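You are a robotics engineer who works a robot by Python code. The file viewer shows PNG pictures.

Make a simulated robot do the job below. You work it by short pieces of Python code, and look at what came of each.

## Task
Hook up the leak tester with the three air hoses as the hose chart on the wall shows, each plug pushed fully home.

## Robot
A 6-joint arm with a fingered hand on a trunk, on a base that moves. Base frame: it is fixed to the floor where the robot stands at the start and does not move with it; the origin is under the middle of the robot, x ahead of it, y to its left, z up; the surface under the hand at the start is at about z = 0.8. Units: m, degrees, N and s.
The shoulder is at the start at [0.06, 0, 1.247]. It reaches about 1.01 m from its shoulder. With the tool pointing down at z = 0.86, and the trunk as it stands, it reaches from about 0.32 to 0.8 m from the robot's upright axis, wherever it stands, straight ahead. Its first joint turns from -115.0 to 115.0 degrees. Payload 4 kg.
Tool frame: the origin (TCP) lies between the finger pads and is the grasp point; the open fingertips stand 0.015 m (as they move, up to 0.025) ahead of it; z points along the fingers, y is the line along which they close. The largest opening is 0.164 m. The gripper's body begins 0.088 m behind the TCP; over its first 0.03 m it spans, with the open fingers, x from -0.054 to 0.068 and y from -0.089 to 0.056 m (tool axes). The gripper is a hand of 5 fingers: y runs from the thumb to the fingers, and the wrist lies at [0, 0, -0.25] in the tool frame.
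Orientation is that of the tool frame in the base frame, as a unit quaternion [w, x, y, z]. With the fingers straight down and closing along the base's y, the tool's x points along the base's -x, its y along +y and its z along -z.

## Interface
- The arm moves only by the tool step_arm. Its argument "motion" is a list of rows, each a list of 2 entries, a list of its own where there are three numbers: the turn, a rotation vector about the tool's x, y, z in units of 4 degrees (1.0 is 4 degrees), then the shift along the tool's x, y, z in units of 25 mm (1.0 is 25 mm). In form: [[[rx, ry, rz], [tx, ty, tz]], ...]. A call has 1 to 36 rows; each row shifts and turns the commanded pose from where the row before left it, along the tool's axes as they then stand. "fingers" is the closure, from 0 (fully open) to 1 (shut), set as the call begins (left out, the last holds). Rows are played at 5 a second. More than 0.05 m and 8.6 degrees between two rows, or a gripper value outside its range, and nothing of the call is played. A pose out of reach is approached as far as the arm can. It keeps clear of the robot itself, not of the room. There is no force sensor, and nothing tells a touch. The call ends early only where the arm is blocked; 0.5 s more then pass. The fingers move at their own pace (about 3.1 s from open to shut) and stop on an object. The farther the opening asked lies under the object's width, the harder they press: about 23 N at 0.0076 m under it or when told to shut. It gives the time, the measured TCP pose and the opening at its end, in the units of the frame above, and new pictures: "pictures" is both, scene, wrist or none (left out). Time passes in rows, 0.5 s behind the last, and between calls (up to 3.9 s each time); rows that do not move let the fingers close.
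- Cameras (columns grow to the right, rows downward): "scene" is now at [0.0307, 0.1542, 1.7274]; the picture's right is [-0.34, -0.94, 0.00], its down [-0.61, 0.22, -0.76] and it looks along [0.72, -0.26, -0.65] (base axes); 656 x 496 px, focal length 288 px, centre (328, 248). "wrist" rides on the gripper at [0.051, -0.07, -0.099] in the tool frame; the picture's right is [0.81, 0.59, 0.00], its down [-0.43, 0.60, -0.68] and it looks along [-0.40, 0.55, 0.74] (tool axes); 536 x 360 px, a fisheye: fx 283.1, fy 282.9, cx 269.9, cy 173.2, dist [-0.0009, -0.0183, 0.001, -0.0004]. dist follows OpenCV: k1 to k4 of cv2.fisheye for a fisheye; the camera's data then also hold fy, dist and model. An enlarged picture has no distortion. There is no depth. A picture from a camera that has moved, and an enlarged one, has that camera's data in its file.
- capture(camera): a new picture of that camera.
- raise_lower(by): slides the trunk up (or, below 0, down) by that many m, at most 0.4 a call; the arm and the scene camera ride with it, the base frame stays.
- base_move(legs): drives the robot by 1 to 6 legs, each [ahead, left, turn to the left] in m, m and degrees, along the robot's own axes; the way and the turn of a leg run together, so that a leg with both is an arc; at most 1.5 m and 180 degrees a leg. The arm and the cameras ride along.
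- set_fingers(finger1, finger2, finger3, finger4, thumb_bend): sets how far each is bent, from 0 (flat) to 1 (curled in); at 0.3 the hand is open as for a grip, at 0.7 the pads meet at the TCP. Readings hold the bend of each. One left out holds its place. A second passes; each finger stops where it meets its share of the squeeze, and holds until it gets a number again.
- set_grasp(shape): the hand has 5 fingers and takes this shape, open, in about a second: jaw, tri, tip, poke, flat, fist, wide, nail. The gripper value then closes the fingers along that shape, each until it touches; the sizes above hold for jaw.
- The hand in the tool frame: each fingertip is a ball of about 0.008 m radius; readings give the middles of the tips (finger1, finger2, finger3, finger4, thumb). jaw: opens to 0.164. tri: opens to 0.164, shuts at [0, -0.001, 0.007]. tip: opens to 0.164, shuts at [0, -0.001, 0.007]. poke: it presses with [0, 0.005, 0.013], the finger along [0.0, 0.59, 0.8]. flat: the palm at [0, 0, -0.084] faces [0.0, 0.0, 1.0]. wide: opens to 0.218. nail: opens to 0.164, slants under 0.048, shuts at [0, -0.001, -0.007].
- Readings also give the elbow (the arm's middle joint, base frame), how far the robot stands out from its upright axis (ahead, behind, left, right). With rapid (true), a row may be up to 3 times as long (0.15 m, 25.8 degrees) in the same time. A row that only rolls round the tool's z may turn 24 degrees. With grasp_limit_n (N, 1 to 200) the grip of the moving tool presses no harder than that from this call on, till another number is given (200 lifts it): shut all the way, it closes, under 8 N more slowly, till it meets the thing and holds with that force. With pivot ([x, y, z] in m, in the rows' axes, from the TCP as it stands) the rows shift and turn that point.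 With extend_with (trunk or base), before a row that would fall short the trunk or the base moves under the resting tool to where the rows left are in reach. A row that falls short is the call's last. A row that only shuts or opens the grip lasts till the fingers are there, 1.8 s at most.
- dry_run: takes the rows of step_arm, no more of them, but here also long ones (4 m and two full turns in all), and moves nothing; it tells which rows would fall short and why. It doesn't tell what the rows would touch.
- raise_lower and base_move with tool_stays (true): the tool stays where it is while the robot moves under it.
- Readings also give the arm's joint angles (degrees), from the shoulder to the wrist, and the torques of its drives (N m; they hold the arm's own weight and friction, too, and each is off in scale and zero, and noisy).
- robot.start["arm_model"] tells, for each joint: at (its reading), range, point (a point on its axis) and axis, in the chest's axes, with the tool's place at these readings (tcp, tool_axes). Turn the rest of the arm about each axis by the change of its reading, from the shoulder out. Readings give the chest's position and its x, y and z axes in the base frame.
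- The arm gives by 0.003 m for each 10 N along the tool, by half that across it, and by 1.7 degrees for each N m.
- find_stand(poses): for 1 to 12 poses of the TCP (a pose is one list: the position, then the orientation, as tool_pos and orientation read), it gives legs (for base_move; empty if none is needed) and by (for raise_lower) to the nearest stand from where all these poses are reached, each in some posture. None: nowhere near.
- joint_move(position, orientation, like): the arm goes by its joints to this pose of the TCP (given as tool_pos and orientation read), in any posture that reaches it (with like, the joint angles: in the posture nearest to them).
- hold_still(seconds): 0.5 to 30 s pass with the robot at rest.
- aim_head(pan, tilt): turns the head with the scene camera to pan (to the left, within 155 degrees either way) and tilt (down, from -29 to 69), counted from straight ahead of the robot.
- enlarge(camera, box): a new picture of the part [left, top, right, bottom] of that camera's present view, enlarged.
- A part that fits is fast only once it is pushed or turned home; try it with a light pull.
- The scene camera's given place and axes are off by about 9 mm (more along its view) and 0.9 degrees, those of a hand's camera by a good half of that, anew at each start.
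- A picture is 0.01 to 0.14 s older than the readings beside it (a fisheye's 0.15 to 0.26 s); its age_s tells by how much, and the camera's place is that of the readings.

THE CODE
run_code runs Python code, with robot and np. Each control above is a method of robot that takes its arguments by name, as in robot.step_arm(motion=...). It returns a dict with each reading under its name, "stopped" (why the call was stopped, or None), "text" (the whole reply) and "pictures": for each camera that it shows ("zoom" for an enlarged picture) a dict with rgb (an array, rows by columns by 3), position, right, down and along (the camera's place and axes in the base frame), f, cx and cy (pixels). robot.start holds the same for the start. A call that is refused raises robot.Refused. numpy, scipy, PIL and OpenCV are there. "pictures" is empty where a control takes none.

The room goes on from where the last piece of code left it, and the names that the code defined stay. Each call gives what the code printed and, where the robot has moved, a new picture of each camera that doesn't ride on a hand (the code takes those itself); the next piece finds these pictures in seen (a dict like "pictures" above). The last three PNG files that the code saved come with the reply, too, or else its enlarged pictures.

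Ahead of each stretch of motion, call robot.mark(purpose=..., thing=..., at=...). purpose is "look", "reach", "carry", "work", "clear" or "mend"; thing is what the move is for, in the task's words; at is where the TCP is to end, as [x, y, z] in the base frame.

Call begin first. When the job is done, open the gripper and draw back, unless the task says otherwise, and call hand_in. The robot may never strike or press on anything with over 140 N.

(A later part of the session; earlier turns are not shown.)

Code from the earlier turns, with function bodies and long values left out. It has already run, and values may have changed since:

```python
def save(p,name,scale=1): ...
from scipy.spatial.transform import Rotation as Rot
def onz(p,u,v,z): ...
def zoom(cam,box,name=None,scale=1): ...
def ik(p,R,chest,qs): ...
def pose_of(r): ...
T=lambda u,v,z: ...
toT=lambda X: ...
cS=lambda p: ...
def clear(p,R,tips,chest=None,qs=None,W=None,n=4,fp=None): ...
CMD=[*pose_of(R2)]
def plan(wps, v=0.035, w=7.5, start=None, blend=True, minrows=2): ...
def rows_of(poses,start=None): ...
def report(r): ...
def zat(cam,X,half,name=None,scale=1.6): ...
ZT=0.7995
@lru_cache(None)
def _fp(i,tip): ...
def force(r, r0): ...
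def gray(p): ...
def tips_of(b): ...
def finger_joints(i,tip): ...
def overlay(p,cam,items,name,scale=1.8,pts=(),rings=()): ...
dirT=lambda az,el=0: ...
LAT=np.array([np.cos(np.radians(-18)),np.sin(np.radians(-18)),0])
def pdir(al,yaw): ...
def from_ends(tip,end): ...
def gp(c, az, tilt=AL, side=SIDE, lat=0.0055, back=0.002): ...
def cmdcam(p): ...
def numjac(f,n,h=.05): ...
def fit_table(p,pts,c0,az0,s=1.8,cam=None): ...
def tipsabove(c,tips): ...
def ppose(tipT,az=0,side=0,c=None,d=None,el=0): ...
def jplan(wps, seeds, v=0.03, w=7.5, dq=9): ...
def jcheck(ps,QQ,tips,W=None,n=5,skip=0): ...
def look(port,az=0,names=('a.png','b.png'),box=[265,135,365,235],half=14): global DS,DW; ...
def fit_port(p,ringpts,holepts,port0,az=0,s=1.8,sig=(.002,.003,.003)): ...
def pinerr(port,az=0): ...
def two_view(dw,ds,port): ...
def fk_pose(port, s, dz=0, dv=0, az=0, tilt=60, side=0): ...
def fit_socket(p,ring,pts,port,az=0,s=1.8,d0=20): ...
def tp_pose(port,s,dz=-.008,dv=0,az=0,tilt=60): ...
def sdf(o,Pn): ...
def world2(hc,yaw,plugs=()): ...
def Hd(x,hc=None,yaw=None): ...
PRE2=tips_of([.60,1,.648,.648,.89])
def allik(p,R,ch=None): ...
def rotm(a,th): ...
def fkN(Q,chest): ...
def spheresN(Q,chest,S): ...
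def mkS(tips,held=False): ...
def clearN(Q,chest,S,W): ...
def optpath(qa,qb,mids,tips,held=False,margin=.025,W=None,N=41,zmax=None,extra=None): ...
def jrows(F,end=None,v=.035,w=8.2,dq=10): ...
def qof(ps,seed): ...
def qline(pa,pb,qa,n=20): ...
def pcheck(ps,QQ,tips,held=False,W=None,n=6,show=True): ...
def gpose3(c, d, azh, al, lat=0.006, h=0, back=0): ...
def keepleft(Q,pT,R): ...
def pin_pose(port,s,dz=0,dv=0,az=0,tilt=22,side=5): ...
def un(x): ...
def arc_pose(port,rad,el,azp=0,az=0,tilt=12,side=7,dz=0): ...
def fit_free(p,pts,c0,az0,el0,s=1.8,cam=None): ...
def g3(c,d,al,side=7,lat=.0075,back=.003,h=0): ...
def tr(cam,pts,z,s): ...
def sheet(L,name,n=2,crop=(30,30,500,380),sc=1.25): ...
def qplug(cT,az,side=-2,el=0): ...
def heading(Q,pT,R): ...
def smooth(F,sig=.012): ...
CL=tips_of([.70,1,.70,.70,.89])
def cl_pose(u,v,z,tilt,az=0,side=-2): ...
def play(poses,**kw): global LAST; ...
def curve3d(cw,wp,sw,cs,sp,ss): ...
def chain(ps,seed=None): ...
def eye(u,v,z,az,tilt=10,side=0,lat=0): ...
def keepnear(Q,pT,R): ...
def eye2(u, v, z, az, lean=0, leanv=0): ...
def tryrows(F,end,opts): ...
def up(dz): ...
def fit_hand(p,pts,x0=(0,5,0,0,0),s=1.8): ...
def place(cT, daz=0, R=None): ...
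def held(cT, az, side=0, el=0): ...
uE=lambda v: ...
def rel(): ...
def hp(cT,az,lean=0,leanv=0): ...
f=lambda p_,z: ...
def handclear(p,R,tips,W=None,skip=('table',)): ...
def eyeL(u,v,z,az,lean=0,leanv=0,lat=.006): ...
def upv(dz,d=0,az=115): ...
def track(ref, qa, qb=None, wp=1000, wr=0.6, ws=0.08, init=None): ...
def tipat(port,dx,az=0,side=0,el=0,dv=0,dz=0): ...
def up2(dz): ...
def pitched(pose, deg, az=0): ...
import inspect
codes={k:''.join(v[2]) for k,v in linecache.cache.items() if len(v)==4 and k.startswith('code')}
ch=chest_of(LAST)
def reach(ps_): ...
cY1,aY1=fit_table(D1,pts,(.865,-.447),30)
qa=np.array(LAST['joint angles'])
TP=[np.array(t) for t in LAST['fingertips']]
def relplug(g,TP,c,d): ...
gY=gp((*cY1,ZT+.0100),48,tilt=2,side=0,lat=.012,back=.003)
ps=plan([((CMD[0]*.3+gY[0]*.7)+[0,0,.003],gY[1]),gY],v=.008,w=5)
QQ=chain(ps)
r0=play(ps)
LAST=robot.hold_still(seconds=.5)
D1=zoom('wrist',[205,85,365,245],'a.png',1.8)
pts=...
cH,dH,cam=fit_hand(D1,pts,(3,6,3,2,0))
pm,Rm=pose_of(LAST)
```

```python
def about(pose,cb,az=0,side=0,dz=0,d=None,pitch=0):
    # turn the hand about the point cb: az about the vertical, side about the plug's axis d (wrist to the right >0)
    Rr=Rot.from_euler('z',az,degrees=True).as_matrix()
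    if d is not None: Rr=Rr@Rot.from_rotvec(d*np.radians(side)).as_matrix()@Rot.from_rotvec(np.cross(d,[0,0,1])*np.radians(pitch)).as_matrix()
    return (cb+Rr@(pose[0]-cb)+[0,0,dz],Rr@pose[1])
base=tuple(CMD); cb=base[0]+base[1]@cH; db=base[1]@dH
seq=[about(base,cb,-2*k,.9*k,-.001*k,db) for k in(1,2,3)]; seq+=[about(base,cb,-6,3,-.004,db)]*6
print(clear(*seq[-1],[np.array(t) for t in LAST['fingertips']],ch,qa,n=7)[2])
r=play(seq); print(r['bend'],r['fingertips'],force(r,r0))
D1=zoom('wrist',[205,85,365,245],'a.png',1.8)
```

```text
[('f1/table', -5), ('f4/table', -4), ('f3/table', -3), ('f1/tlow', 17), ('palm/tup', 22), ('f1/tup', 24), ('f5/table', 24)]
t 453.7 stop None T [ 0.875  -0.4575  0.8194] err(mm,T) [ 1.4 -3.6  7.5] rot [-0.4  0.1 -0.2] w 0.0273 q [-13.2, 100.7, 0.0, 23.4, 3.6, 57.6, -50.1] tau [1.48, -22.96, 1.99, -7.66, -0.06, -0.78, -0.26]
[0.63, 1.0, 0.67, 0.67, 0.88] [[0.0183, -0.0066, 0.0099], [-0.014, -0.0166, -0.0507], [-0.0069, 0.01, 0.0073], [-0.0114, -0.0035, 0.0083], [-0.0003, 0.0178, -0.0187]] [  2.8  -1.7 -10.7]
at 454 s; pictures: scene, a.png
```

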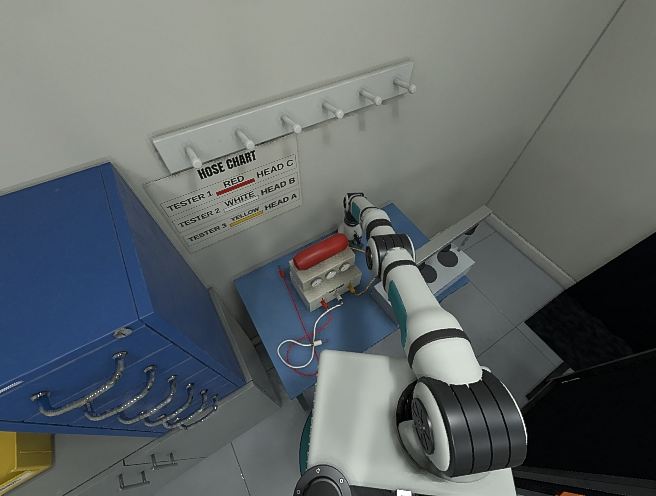

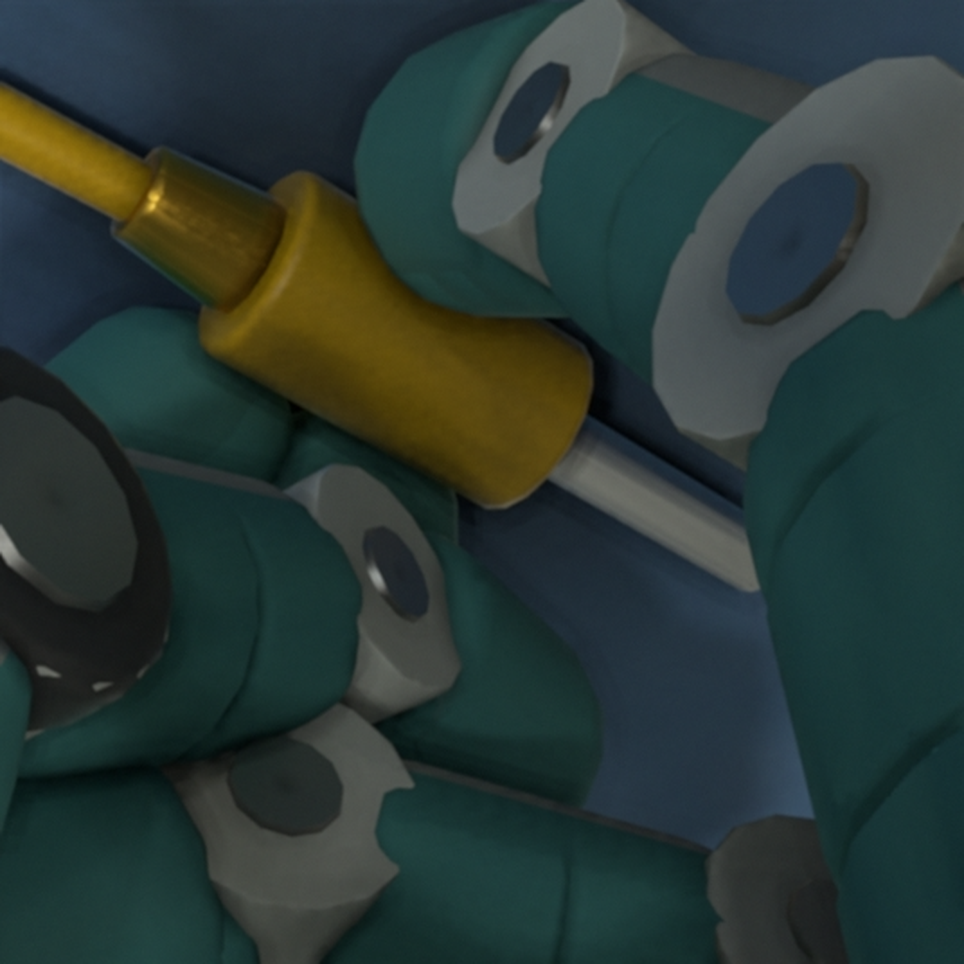

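```python
pts=dict(bar=[(300,171),(330,182),(355,195),(560,325),(590,355),(591,400),(560,462),(525,497),(495,506),(400,461),(300,407),(208,352),(199,325),(275,183)],pin=[(600,420),(670,462),(740,505),(560,492),(650,540),(740,587)],fer=[(165,148),(220,172),(265,193),(118,240),(160,273),(205,305)])
cH,dH,cam=fit_hand(D1,pts,(2,6,3,2,-3)); rel()
pm,Rm=pose_of(LAST); print('barrel',toT(pm+Rm@cH),toT(Rm@dH),[toT(pm+Rm@np.array(LAST['fingertips'][i])).round(4).tolist() for i in(0,2,3)])
overlay(D1,cam,[(cH,dH)],'a.png',rings=[(np.array(t),(np.array(t)-cam['position'])/np.linalg.norm(np.array(t)-cam['position']),.008) for t in np.array(LAST['fingertips'])[[0,2,3]]])
```

```text
fwd,left,out(mm),alpha,yaw [ 0.3  7.4  2.6  2.4 -1.2] sd [0.2 0.2 0.4 2.8 1.6] maxres 5.5
0 axial -1.2 lat 12.1 out 0.6 dist 12.1
2 axial 7.3 lat -16.9 out -2.4 dist 17.0
3 axial -6.8 lat -17.3 out -0.8 dist 17.3
4 axial 15.6 lat -12.8 out -28.7 dist 31.5
barrel [ 0.8703 -0.4512  0.8104] [ 0.7595  0.6505 -0.0055] [[0.8616, -0.4428, 0.8104], [0.8869, -0.4593, 0.8119], [0.8763, -0.4688, 0.8104]]
at 454 s; pictures: a.png
```

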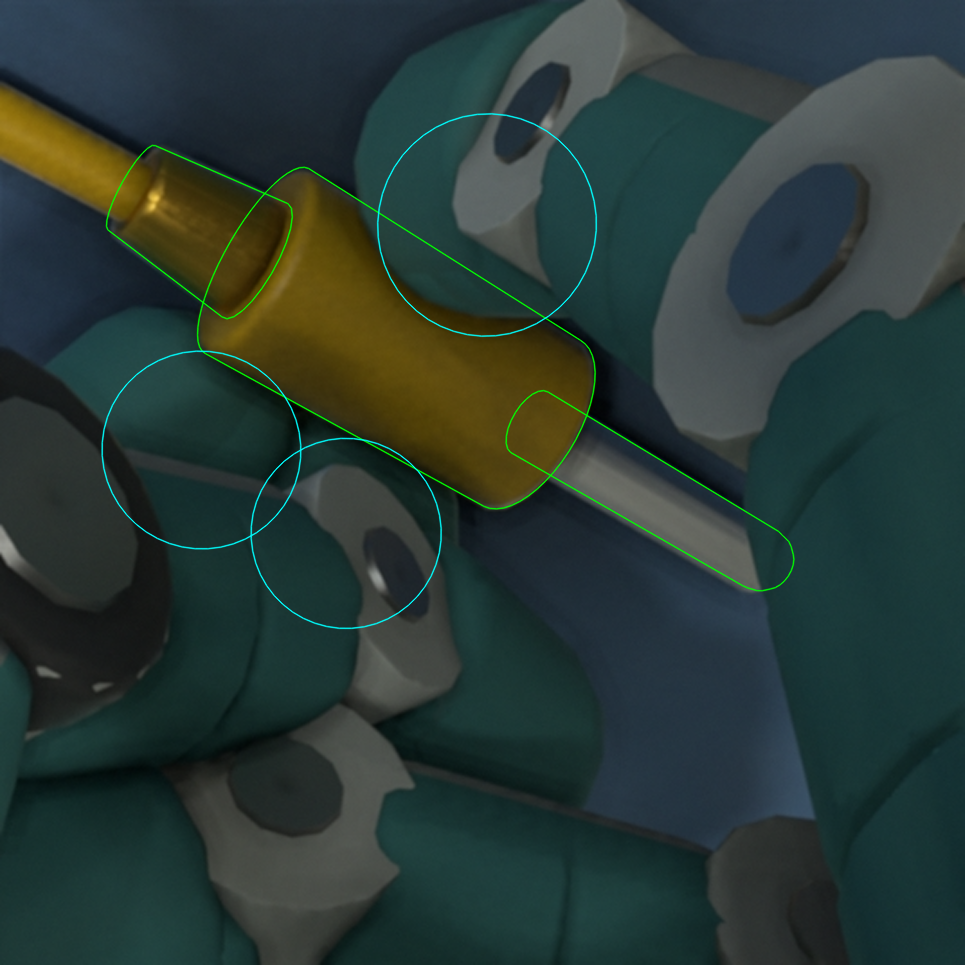

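```python
dH=pdir(2.0,-1.2); HT=[np.array(t) for t in LAST['fingertips']]; HT[1]=PRE2[1]; HT[4]=PRE2[4]
base=tuple(CMD); cb=base[0]+base[1]@cH; db=base[1]@dH; print(toT(cb),toT(db))
press=[about(base,cb,0,0,0,db,pitch=-1.2*k) for k in(1,2)]; press+=[press[-1]]*3
lift=[(press[-1][0]+[0,0,z_],press[-1][1]) for z_ in(.003,.007,.012)]
print('f3 h change',[round((press[-1][0]+press[-1][1]@HT[i]-base[0]-base[1]@HT[i])[2]*1000,1) for i in(0,2,3)])
Wp=[held((.862,-.462,.835),39,1,0),held((.82,-.487,.872),28,0,0),held((.75,-.485,.915),8,0,0),held((.685,-.43,.932),-16,0,0),held((.645,-.36,.925),-38,0,0),held((.575,-.312,.885),-62,0,0),held((.508,-.303,.83),-82,0,0),held((.499,-.303,.8095),-85,0,0)]
ref=plan(Wp,v=.03,w=7.5,start=lift[-1])
qa=qof(lift[-1],np.array(LAST['joint angles'])); qb=qof(Wp[-1],[-12,67,0,128,6,-16,72])
init=[]
for p_ in ref:
    qs=init[-1].copy() if init else qa.copy(); qs[4]=0; q_,e_=ik(*p_,ch,qs); q_=q_.copy(); q_[6]+=q_[4]*np.cos(np.radians(q_[5])); q_[4]=0; init.append(q_)
ps,QQ=track(ref,qa,qb,wr=.8,init=init); ok=pcheck(press+lift+ps,QQ,HT,held=True,n=9); print(QQ.round(0))
```

```text
[ 0.8689 -0.4475  0.8029] [0.7576 0.6527 0.0074]
f3 h change [np.float64(0.0), np.float64(-0.3), np.float64(0.3)]
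max pos err mm 0.1 max rot err 1.2
29 rows [('f1/table', (1, 20)), ('f1/tlow', (21, 0)), ('palm/tup', (22, 0)), ('palm/postL', (24, 13)), ('wrist/bar', (25, 13)), ('palm/tank', (26, 0)), ('f4/head', (33, 11)), ('palm/padA', (35, 10)), ('f1/gauges', (46, 10))]
qmin [-15.  50.   0.  31.  -1. -16. -49.] qmax [ -6.  96.   0. 129.   8.  55.  72.]
[[0.874, -0.454, 0.812], [0.874, -0.454, 0.812], [0.874, -0.454, 0.819], [0.862, -0.469, 0.846], [0.797, -0.493, 0.897], [0.726, -0.472, 0.931], [0.669, -0.414, 0.939], [0.619, -0.35, 0.922], [0.552, -0.312, 0.881], [0.495, -0.303, 0.827]]
would fall short: row 24, 25, 26, 27, 28 (row 24: the arm can't take that pose from this posture; short by 0.005 m and 1.0 degrees; another posture of the arm reaches the last pose; with extend_with the robot looks for a place from which the rows are in reach)
[[-13.  96.   0.  31.   2.  55. -49.]
 [-12.  90.   0.  41.   3.  49. -49.]
 [-11.  83.   0.  52.   3.  45. -46.]
 [ -9.  78.   0.  61.   3.  41. -42.]
 [ -8.  72.   0.  69.   3.  37. -36.]
 [ -7.  67.   0.  77.   3.  34. -30.]
 [ -6.  63.   0.  84.   2.  31. -23.]
 [ -6.  59.   0.  91.   2.  28. -16.]
 [ -7.  56.   0.  97.   2.  24.  -8.]
 [ -8.  54.   0. 103.   1.  21.   1.]
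 [ -9.  52.   0. 108.   0.  18.  11.]
 [-11.  51.   0. 112.  -0.  15.  21.]
 [-13.  50.   0. 116.  -1.  12.  30.]
 [-14.  50.   0. 120.  -1.   8.  39.]
 [-14.  51.   0. 123.   1.   4.  45.]
 [-15.  53.   0. 126.   4.  -0.  51.]
 [-15.  55.   0. 128.   6.  -5.  55.]
 [-15.  59.   0. 129.   7.  -9.  61.]
 [-15.  62.   0. 129.   8. -13.  66.]
 [-14.  66.   0. 129.   7. -15.  70.]
 [-14.  67.   0. 128.   6. -16.  72.]]
at 454 s; pictures: scene
```

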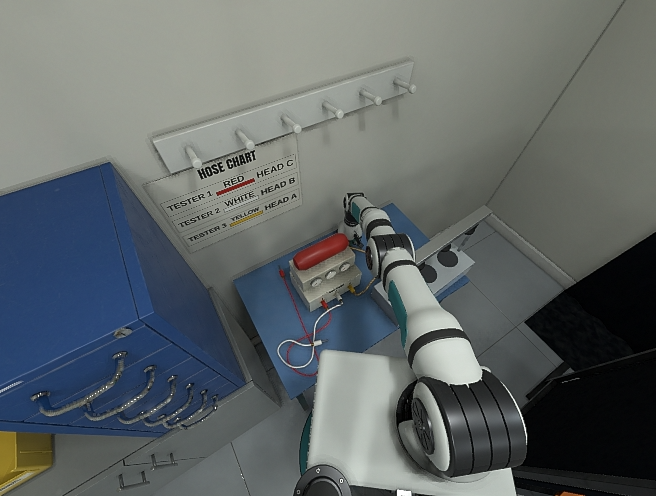

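```python
def dry(ps_): return robot.dry_run(motion=rows_of(ps_[:36]))['text'].split('\n')[0]
armaz=np.degrees(np.arctan2(-.32+.147,.58-.197))
def leanmod(ps_,QQ_,deg,wid=8):
    out=[]
    for p_,q_ in zip(ps_,QQ_):
        w_=np.exp(-(q_[5]/wid)**2); out.append(about(p_,p_[0]+p_[1]@cH,0,deg*w_,0,dirT(armaz)))
    out[-1]=ps_[-1]; return out
for dg in(-1.5,-1,-.5,.5,1,1.5):
    p2=leanmod(ps,QQ,dg); print(dg,dry(press+lift+p2)[:130])
```

```text
-1.5 would fall short: row 24, 25, 26, 27, 28 (row 24: the arm can't take that pose from this posture; short by 0.005 m and 1.0 degrees
-1 would fall short: row 24, 25, 26, 27, 29 (row 24: the arm can't take that pose from this posture; short by 0.006 m and 2.0 degrees
-0.5 would fall short: row 24, 25, 26, 27, 28, 29 (row 24: the arm can't take that pose from this posture; short by 0.006 m and 2.0 deg
0.5 every row is in reach
1 would fall short: row 24, 25 (row 24: the arm can't take that pose from this posture; short by 0.006 m and 2.0 degrees; another po
1.5 would fall short: row 24, 25, 26, 27, 28, 29 (row 24: the arm can't take that pose from this posture; short by 0.007 m and 2.0 deg
at 454 s; pictures: scene
```

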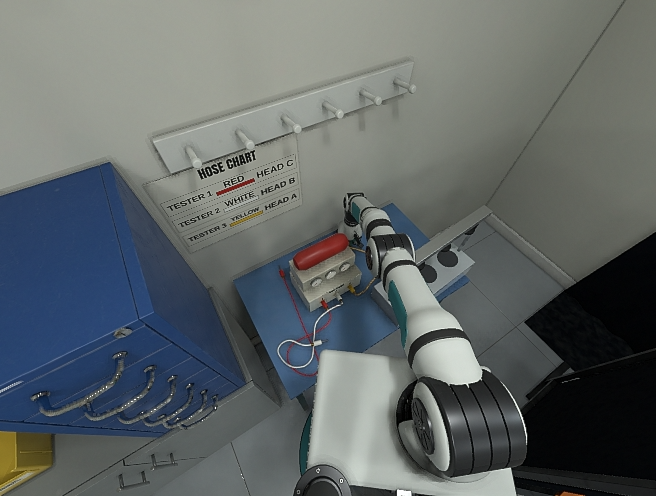

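```python
def mod2(ps_,QQ_,lat,inp,wid=9):
    out=[]
    for p_,q_ in zip(ps_,QQ_):
        w_=np.exp(-(q_[5]/wid)**2); out.append(about(p_,p_[0]+p_[1]@cH,0,lat*w_,0,dirT(armaz),pitch=inp*w_))
    out[-1]=ps_[-1]; return out
for inp in(-2,2):
    res=[]
    for dg in(-.5,0,.25,.5,.75,1,1.5):
        p2=mod2(ps,QQ,dg,inp); res.append((dg,dry(press+lift+p2)[:5]))
    print(inp,res)
```

```text
-2 [(-0.5, 'would'), (0, 'would'), (0.25, 'every'), (0.5, 'every'), (0.75, 'every'), (1, 'every'), (1.5, 'would')]
2 [(-0.5, 'would'), (0, 'every'), (0.25, 'every'), (0.5, 'every'), (0.75, 'every'), (1, 'would'), (1.5, 'would')]
at 454 s; pictures: scene
```

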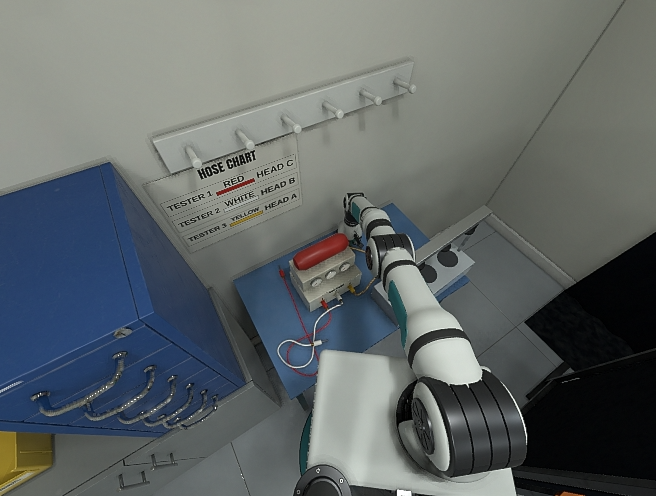

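```python
p2=mod2(ps,QQ,.6,-2)
robot.mark(purpose='carry',thing='yellow hose, free plug: to the front edge by head port A',at=p2[-1][0].tolist())
r=play(press+lift+p2[:1]); ft=np.array(r['fingertips']); gap=(ft[0]-(ft[2]+ft[3])/2)@LAT; print(r['bend'],gap)
if gap>.0268 and dry(p2[1:]).startswith('every'):
    r=play(p2[1:]); ft=np.array(r['fingertips']); print(r['bend'],(ft[0]-(ft[2]+ft[3])/2)@LAT)
D1=zoom('wrist',[205,85,365,245],'a.png',1.8)
PW=robot.capture(camera='wrist')['pictures']['wrist']; save(PW,'w.png',2)
DS=zat('scene',T(.62,-.36,.82),60,'s.png',1.6)
```

```text
t 455.9 stop None T [ 0.8723 -0.4611  0.8333] err(mm,T) [ 1.  -2.6  2.5] rot [-0.4  0.1 -0.3] w 0.028 q [-13.4, 94.5, 0.0, 33.2, 1.7, 53.5, -48.5] tau [1.12, -29.51, 2.0, -9.83, 0.11, 0.26, -0.22]
[0.62, 1.0, 0.67, 0.69, 0.87] 0.02928457530772986
t 460.5 stop None T [ 0.4932 -0.3046  0.8191] err(mm,T) [ 1.6 -1.4  0.2] rot [-0.2 -0.2 -0.2] w 0.0223 q [-13.5, 66.8, 0.0, 128.2, 6.3, -16.4, 71.6] tau [1.62, -18.26, 2.11, 1.38, 0.1, 0.35, -0.21]
[0.66, 1.0, 0.67, 0.69, 0.89] 0.021450514561721954
at 460 s; pictures: scene, a.png, w.png, s.png
```

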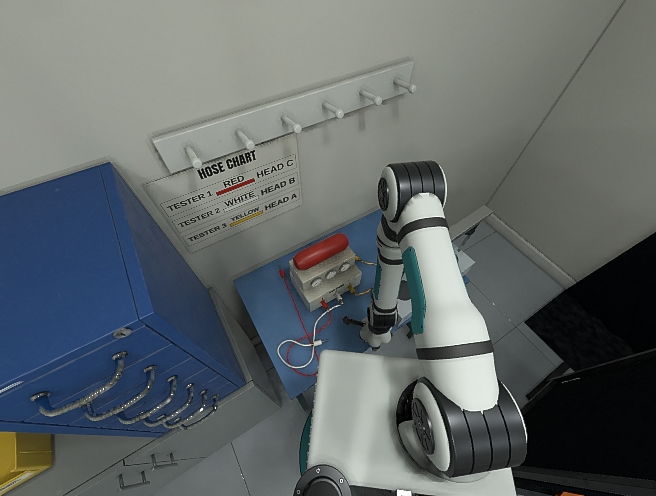

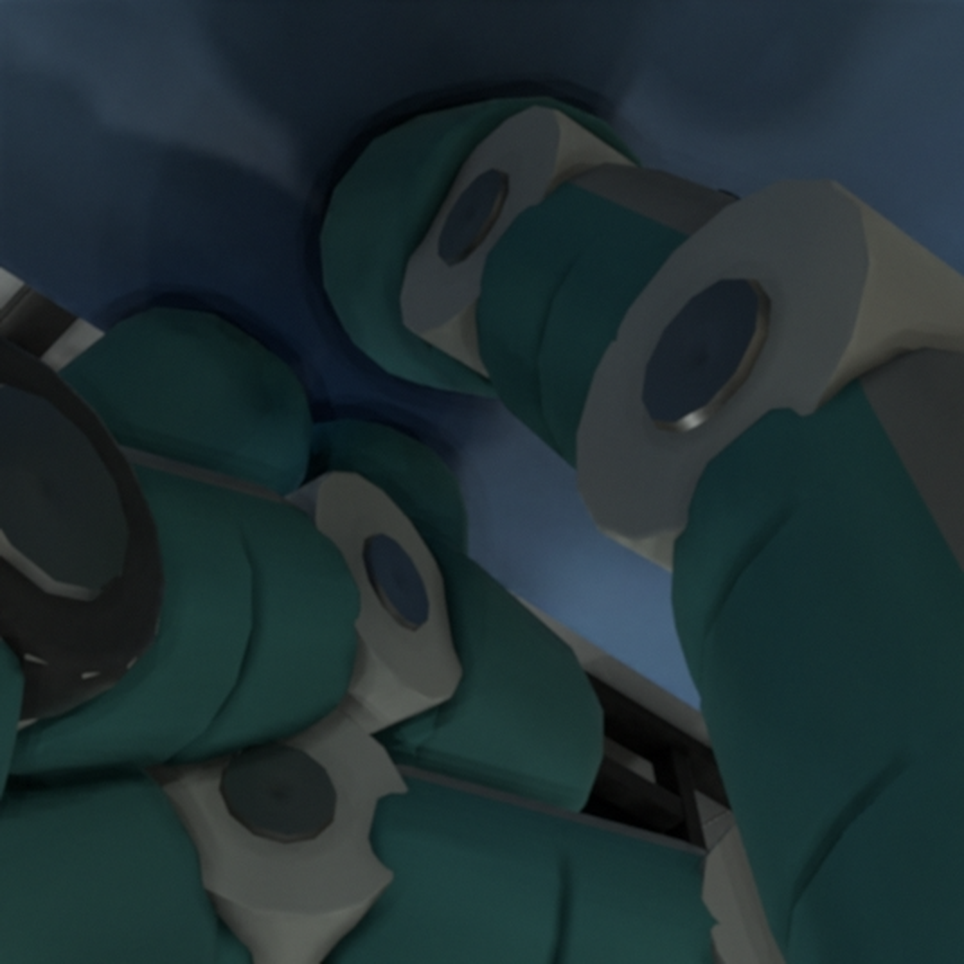

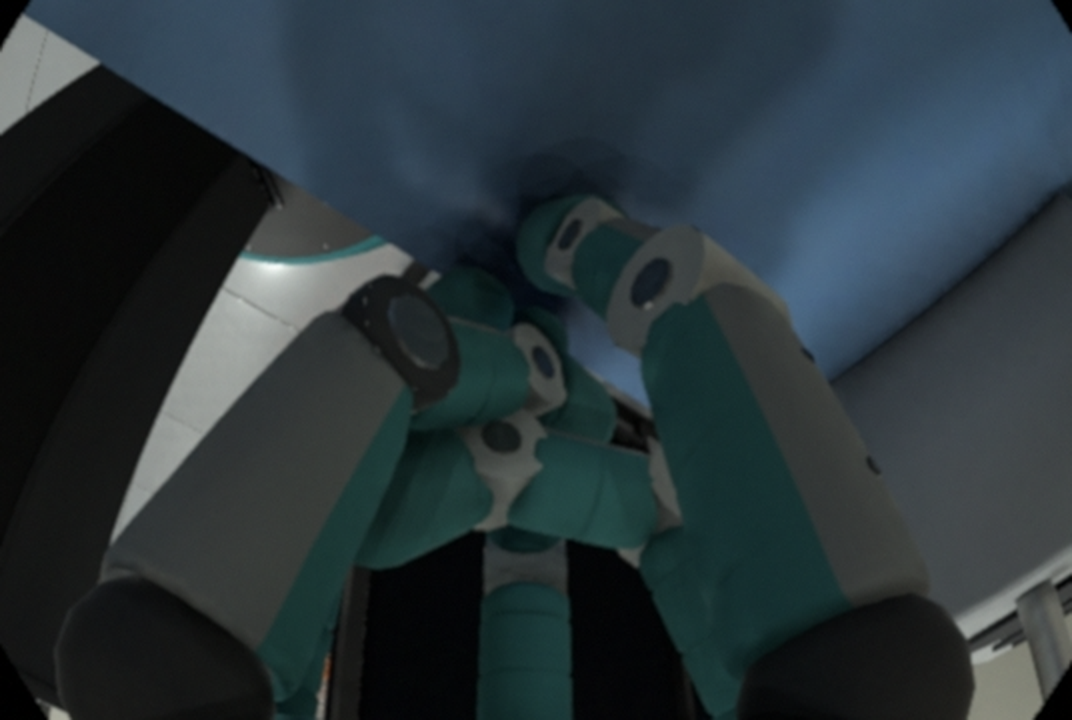

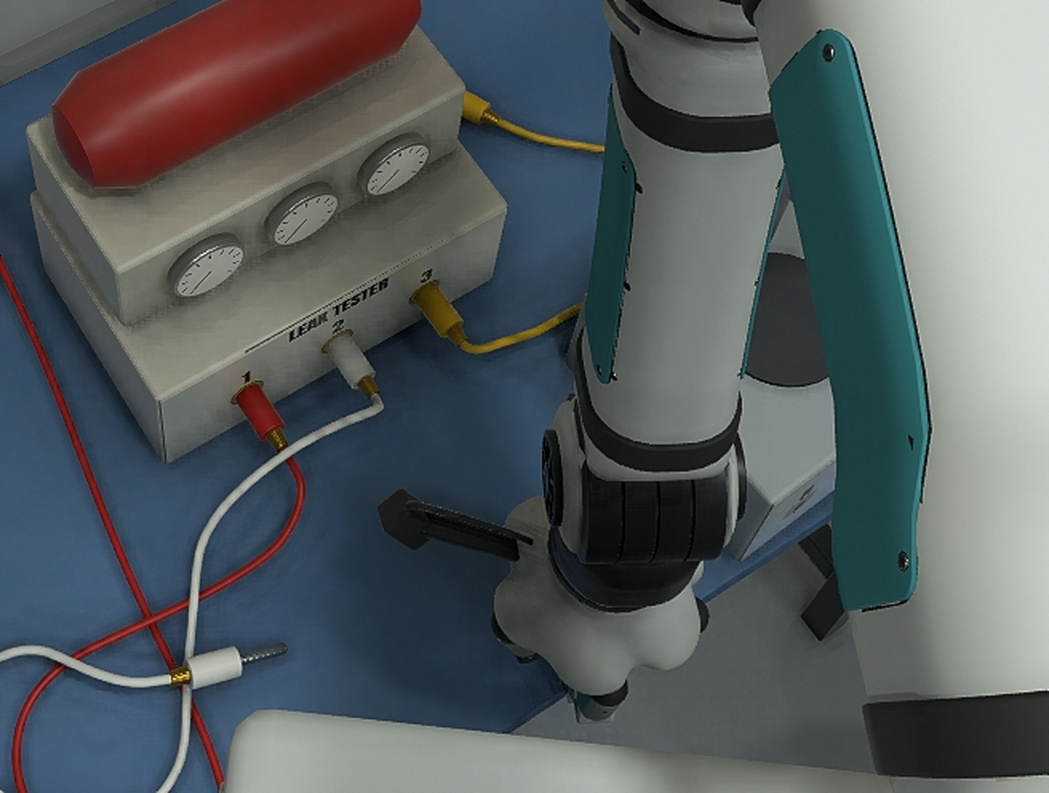

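```python
D2=zat('scene',T(.80,-.46,.81),16,'a.png',1.6); cs=cS(D2)
cs0=cS(DS); print([toT(onz(cs0,*((np.array(p_)+.5)/1.6-.5),z_))[:2].round(3).tolist() for p_,z_ in [((466,103),ZT+.008),((498,122),ZT+.008),((550,141),ZT+.004),((603,149),ZT+.003)]])
print(codes['code35'][-400:]); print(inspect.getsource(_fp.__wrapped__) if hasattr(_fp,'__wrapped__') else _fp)
```

```text
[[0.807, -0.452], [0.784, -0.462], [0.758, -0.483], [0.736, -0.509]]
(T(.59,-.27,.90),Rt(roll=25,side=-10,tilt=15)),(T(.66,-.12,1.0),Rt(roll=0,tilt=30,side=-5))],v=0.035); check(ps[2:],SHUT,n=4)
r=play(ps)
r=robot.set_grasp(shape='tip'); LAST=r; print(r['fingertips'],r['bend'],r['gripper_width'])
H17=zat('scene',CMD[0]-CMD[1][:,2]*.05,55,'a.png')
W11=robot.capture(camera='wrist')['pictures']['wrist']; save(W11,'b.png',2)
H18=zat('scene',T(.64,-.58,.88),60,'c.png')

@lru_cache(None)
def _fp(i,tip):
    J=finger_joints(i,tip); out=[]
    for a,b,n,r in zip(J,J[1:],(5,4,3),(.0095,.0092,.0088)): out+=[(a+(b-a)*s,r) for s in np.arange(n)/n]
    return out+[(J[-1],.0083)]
at 460 s; pictures: a.png
```

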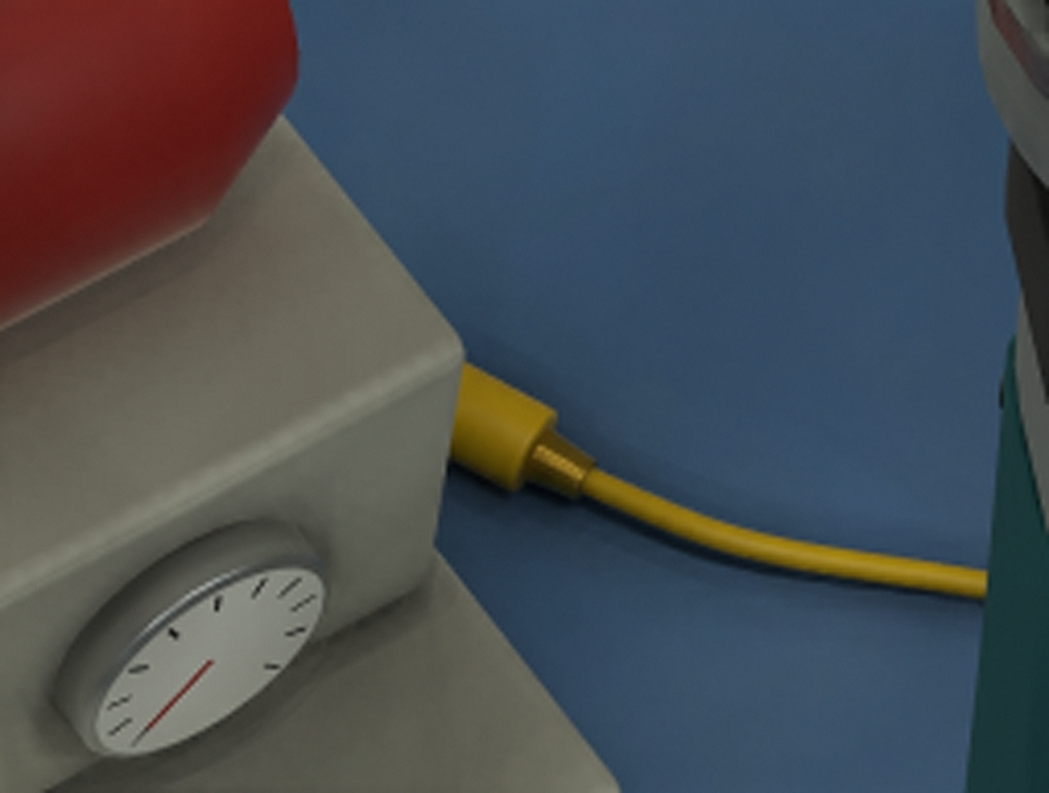

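```python
def initq(ref,qa):
    init=[]
    for p_ in ref:
        qs=(init[-1] if init else qa).copy(); qs[4]=0; q_,e_=ik(*p_,ch,qs); q_=q_.copy()
        if abs(q_[4])>90: q_[5]*=-1; q_[6]+=-180*np.sign(q_[6]); q_[4]-=180*np.sign(q_[4])
        q_[6]+=q_[4]*np.cos(np.radians(q_[5])); q_[4]=0; init.append(q_)
    return init
def modc(ps_,QQ_,lat,inp,wid=9):
    out=[]
    for p_,q_ in zip(ps_,QQ_):
        w_=np.exp(-(q_[5]/wid)**2); a_=toT(p_[0])[:2]-toT(np.r_[LAST['robot x, y, heading'][:2],0])[:2]
        out.append(about(p_,p_[0],0,lat*w_,0,dirT(np.degrees(np.arctan2(a_[1],a_[0]))),pitch=inp*w_))
    out[-1]=ps_[-1]; return out
def safe(ps_,QQ_,pre=[]):
    best=None; L=(-.5,0,.25,.5,.75,1,1.5)
    for inp in(0,-2,2):
        okk=[dg for dg in L if dry(pre+modc(ps_,QQ_,dg,inp)).startswith('every')]
        if okk and (best is None or len(okk)>len(best[1])): best=(inp,okk)
        if len(okk)>=5: break
    print('crossing',best)
    return None if best is None else modc(ps_,QQ_,best[1][len(best[1])//2],best[0])
S1=eye2(.585,-.27,.95,25)
ref=plan([eye2(.51,-.295,.85,-62),S1],v=.03,w=8.2)
qa=qof(tuple(CMD),np.array(LAST['joint angles'])); init=initq(ref,qa); qb=qof(S1,init[-1])
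ps,QQ=track(ref,qa,qb,wr=.8,init=init); pcheck(ps,QQ,CL); print(QQ[:,4:].round(0).tolist())
p2=safe(ps,QQ)
FLAT=tips_of([0,.3,.3,0,.3]); print(clear(*S1,FLAT,ch,qb,n=5)[2],clear(*S1,tips_of([0]*5),ch,qb,n=5)[2])
```

```text
max pos err mm 0.0 max rot err 0.2
16 rows [('f4/table', (8, 0)), ('f2/head', (61, 0)), ('fore/bar', (67, 0)), ('palm/postL', (68, 4)), ('f2/discA', (99, 0)), ('cam/plug1', (109, 0))]
qmin [-23.  42.   0. 128.  -2. -15. -21.] qmax [-14.  66.   0. 132.   6.   7.  70.]
[[0.494, -0.302, 0.823], [0.511, -0.295, 0.858], [0.531, -0.288, 0.885], [0.551, -0.281, 0.912], [0.572, -0.274, 0.939], [0.585, -0.27, 0.957]]
would fall short: row 12 (row 12: the arm can't take that pose from this posture; short by 0.012 m and 8.0 degrees; another posture of the arm reaches the last pose; with extend_with the robot looks for a place from which the rows are in reach)
[[6.0, -15.0, 70.0], [4.0, -14.0, 66.0], [2.0, -12.0, 61.0], [1.0, -10.0, 55.0], [0.0, -9.0, 49.0], [-0.0, -7.0, 42.0], [-0.0, -6.0, 36.0], [-0.0, -4.0, 29.0], [-0.0, -3.0, 22.0], [-0.0, -1.0, 15.0], [-1.0, 1.0, 8.0], [-1.0, 2.0, 1.0], [-1.0, 4.0, -6.0], [-2.0, 5.0, -12.0], [-1.0, 7.0, -18.0], [0.0, 7.0, -21.0]]
crossing (2, [0.25, 0.5, 0.75, 1])
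[('f4/postL', 16), ('f3/gauges', 62), ('f3/tlow', 63), ('f2/tlow', 70), ('f3/tup', 72)] [('f4/postL', 16), ('f3/gauges', 44), ('f3/tup', 48), ('f2/gauges', 60), ('f2/tup', 65)]
at 460 s; pictures: scene
```

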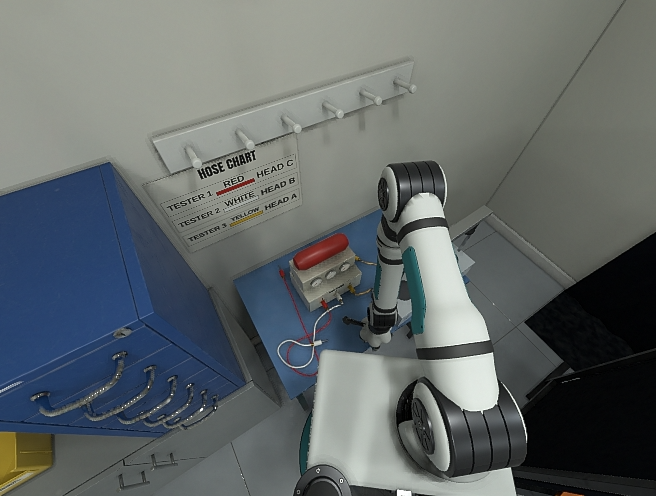

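```python
S1=eye2(.607,-.262,.95,28)
ref=plan([eye2(.512,-.295,.85,-62),S1],v=.03,w=8.2)
init=initq(ref,qa); qb=qof(S1,init[-1]); ps,QQ=track(ref,qa,qb,wr=.8,init=init); p2=safe(ps,QQ)
print(clear(*S1,FLAT,ch,qb,n=4)[2],clear(*S1,tips_of([0]*5),ch,qb,n=4)[2])
if p2:
    robot.mark(purpose='mend',thing='yellow hose, free plug (slipped out): take it with the nail shape',at=T(.80,-.51,.81).tolist())
    r=play(p2)
    LAST=robot.set_grasp(shape='nail'); print(LAST['time'],LAST['bend'],LAST['fingertips'],LAST['gripper_width'])
    LAST=robot.hold_still(seconds=.5); print(LAST['time'],LAST['bend'],LAST['fingertips'],LAST['gripper_width'])
    PW=robot.capture(camera='wrist')['pictures']['wrist']; save(PW,'w.png',2)
    DS=zat('scene',T(.63,-.30,.92),60,'s.png',1.6)
```

```text
max pos err mm 0.0 max rot err 0.2
crossing (0, [0.25, 0.5, 0.75])
[('f4/postL', 33), ('f3/gauges', 38), ('f3/tup', 48), ('f3/tlow', 54)] [('f3/tup', 24), ('f3/gauges', 24), ('f4/postL', 33), ('f2/tup', 47)]
t 464.2 stop None T [ 0.6078 -0.2622  0.9568] err(mm,T) [ 0.8 -0.2  0. ] rot [-0.2  0.1 -0.1] w 0.0237 q [-25.5, 42.7, 0.0, 127.9, -1.6, 9.2, -20.5] tau [1.25, -19.41, 2.04, -3.66, 0.24, 0.27, -0.2]
465.1 [0.1, 0.35, 0.32, 0.1, 0.32] [[0.1078, -0.0347, -0.0065], [0.0472, 0.0636, 0.01], [-0.05, 0.0692, 0.0088], [-0.108, -0.0352, -0.007], [-0.0002, -0.0851, 0.0075]] 0.1566
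465.7 [0.0, 0.3, 0.3, 0.0, 0.3] [[0.1121, -0.0357, -0.0101], [0.0538, 0.0727, 0.0071], [-0.0529, 0.0726, 0.0075], [-0.1124, -0.0371, -0.0107], [-0.0001, -0.0903, 0.0059]] 0.1636
at 466 s; pictures: scene, w.png, s.png
```

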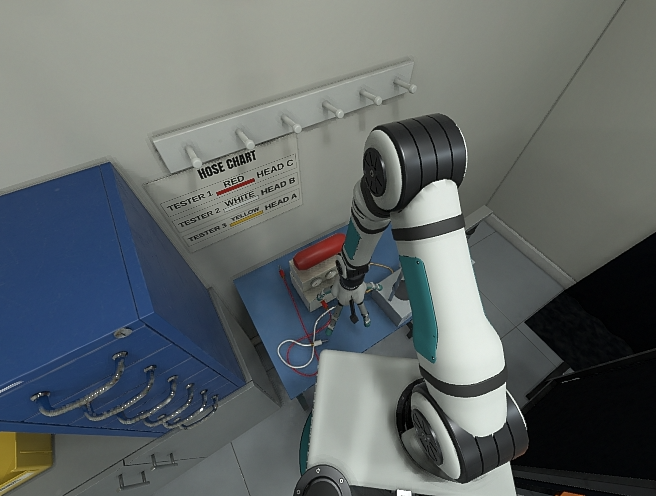

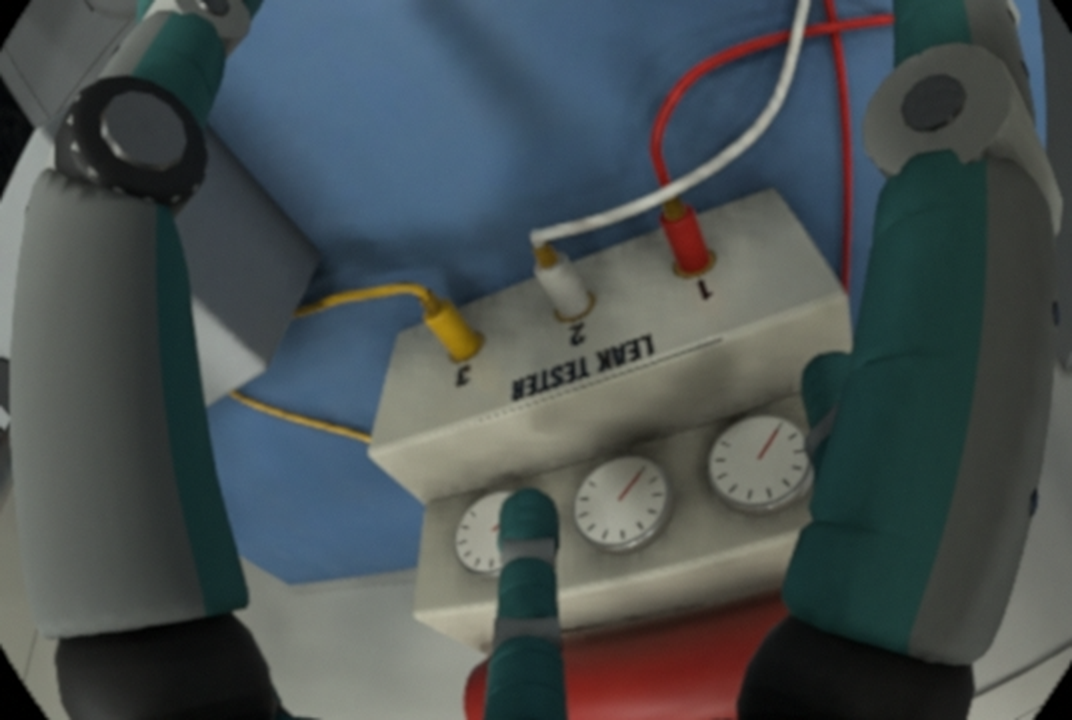

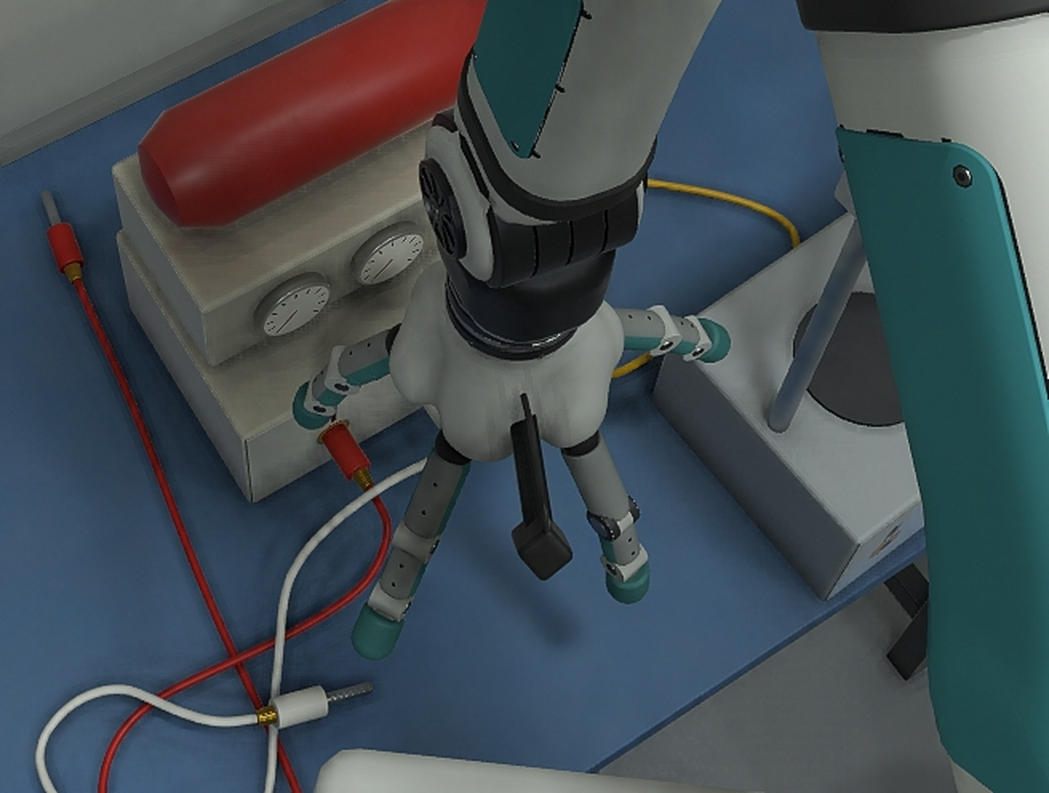

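```python
S2=eye2(.64,-.30,.94,36,3)
ps=plan([S2],v=.0045,w=3); QQ=chain(ps); ok=pcheck(ps,QQ,tips_of([0,.55,.55,0,.55]),show=False); print(QQ[::3].round(0))
if ok:
    r=play(ps,fingers=.835); print(r['bend'],r['fingertips'],r['gripper_width'])
    PW=robot.capture(camera='wrist')['pictures']['wrist']; save(PW,'w.png',2)
    DS=zat('scene',CMD[0],30,'s.png',1.6)
```

```text
14 rows [('f4/postL', (33, 0)), ('f3/gauges', (34, 13)), ('f3/tup', (37, 13)), ('f3/tlow', (47, 13)), ('f3/tank', (58, 13)), ('f4/head', (63, 13))]
qmin [-25.  43.   0. 118.  -3.  10. -32.] qmax [-22.  47.   0. 127.   0.  18. -23.]
every row is in reach
[[-25.  43.   0. 127.   0.  10. -23.]
 [-24.  44.   0. 125.  -0.  12. -25.]
 [-23.  45.   0. 123.  -1.  14. -27.]
 [-23.  46.   0. 120.  -2.  16. -29.]
 [-22.  47.   0. 118.  -2.  18. -31.]]
t 469.0 stop None T [ 0.6408 -0.3006  0.9479] err(mm,T) [ 0.5 -0.6  1.1] rot [-0.6 -0.3 -0.4] w 0.0267 q [-21.8, 47.0, 0.0, 118.3, -3.5, 17.1, -30.1] tau [0.9, -20.88, 2.06, -4.31, 0.04, 0.19, -0.2]
[0.04, 0.71, 0.71, 0.0, 0.58] [[0.1101, -0.035, -0.0083], [0.0127, 0.016, -0.0085], [-0.0118, 0.0155, -0.0081], [-0.1115, -0.0361, -0.01], [0.0003, -0.0216, -0.0078]] 0.0267
at 469 s; pictures: scene, w.png, s.png
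```

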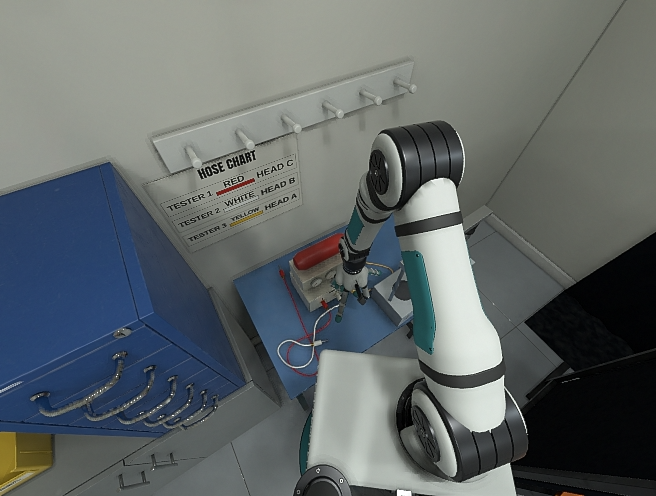

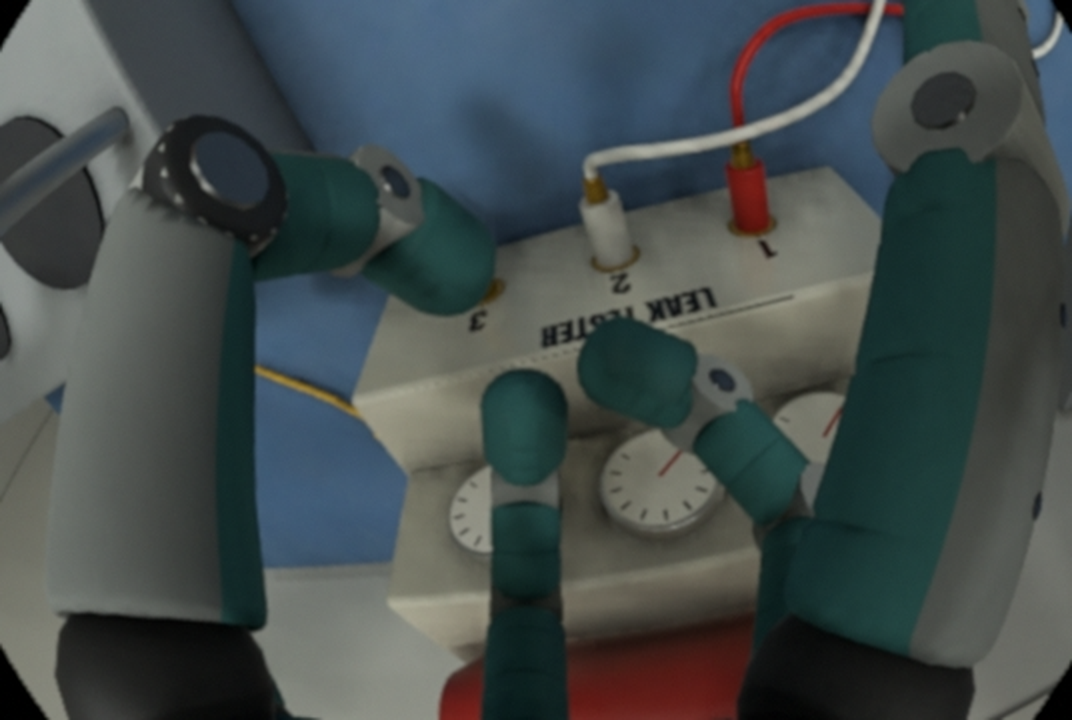

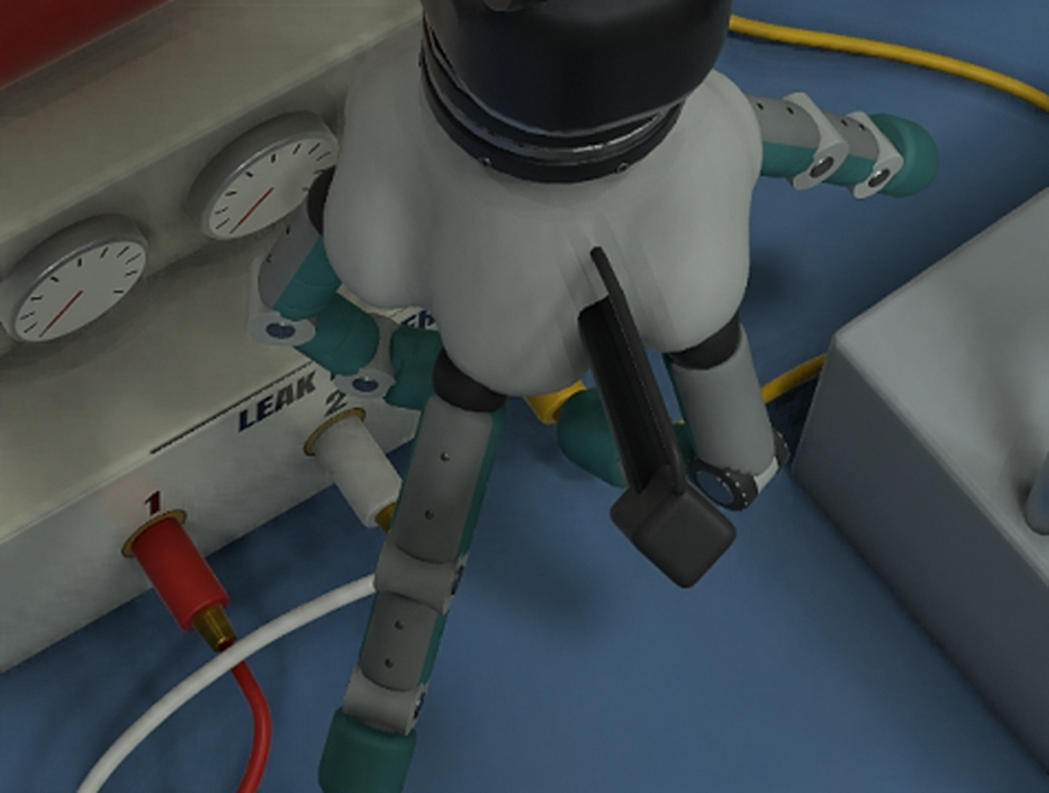

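```python
NL=[np.array(t) for t in r['fingertips']]; NL[0]=np.array([.1115,-.0358,-.010]); NL[3]=np.array([-.1115,-.0361,-.010])
print([np.round(finger_joints(i,NL[i]),3).tolist() for i in(1,4)])
cY1=np.array([.806,-.450]); aY1=23.
def rake(u,v,z,az=8,lean=-12,leanv=6):
    R=eye2(0,0,0,az,lean,leanv)[1]; return (T(u,v,z)-R@NL[0],R)
RK=rake(.801,-.4275,ZT+.0105); RKh=rake(.803,-.432,ZT+.045); RKe=rake(.822,-.483,ZT+.0105)
qa=np.array(LAST['joint angles'])
for g in(RK,RKh,RKe): print(toT(g[0]),clear(*g,NL,ch,qa,n=6))
ps=plan([eye2(.672,-.39,.925,42,6),eye2(.715,-.475,.925,42,4),eye2(.775,-.535,.90,28,-4,2),RKh],v=.025,w=6); QQ=chain(ps); ok=pcheck(ps,QQ,NL,n=8); print(QQ[::2].round(0))
```

```text
[[[0.027, 0.037, -0.085], [0.036, 0.05, -0.038], [0.024, 0.033, -0.015], [0.013, 0.016, -0.008]], [[0.0, -0.046, -0.085], [-0.0, -0.062, -0.038], [0.0, -0.042, -0.015], [0.0, -0.022, -0.008]]]
[ 0.8186 -0.5436  0.8157] (array([ -5.0403,  83.819 ,   0.    ,  60.5954,   4.0357,  22.2828,
       -26.8354]), np.float64(3.9211489289509105e-08), [('f1/table', 3), ('f5/table', 11), ('f4/table', 18), ('f2/table', 19), ('f3/table', 20), ('f1/tlow', 24)])
[ 0.8206 -0.5481  0.8502] (array([ -4.7902,  78.9992,   0.    ,  64.4196,   4.0165,  23.286 ,
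       -27.0338]), np.float64(1.0397149151160578e-05), [('f1/tlow', 29), ('f1/table', 38), ('f5/table', 45), ('f1/tup', 46), ('f4/table', 53), ('f2/table', 53)])
[ 0.8396 -0.5991  0.8157] (array([ -2.0131,  92.9087,   0.    ,  40.589 ,   4.0546,  33.3121,
       -29.4373]), np.float64(1.3279654939927337e-06), [('f1/table', 3), ('f5/table', 11), ('f4/table', 18), ('f2/table', 19), ('f3/table', 20), ('fore/bar', 55)])
17 rows [('f3/tup', (6, 4)), ('f2/gauges', (15, 5)), ('cam/postL', (20, 5)), ('palm/tank', (23, 5)), ('cam/padA', (24, 7)), ('f1/tlow', (26, 13)), ('f1/table', (38, 16)), ('cam/bar', (48, 5))]
qmin [-21.  48.   0.  64.  -5.  19. -51.] qmax [ -4.  79.   0. 117.   4.  35. -27.]
[[0.643, -0.307, 0.946], [0.665, -0.369, 0.935], [0.695, -0.435, 0.932], [0.735, -0.495, 0.923], [0.782, -0.537, 0.897], [0.817, -0.547, 0.855]]
every row is in reach
[[-21.  48.   0. 117.  -3.  19. -32.]
 [-17.  51.   0. 111.  -4.  23. -38.]
 [-13.  55.   0. 102.  -5.  28. -44.]
 [-10.  58.   0.  95.  -4.  32. -48.]
 [ -7.  61.   0.  87.  -3.  35. -51.]
 [ -5.  66.   0.  79.  -0.  34. -48.]
 [ -4.  71.   0.  72.   2.  31. -42.]
 [ -4.  76.   0.  67.   4.  26. -33.]
 [ -5.  79.   0.  64.   4.  23. -27.]]
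at 469 s; pictures: scene
```

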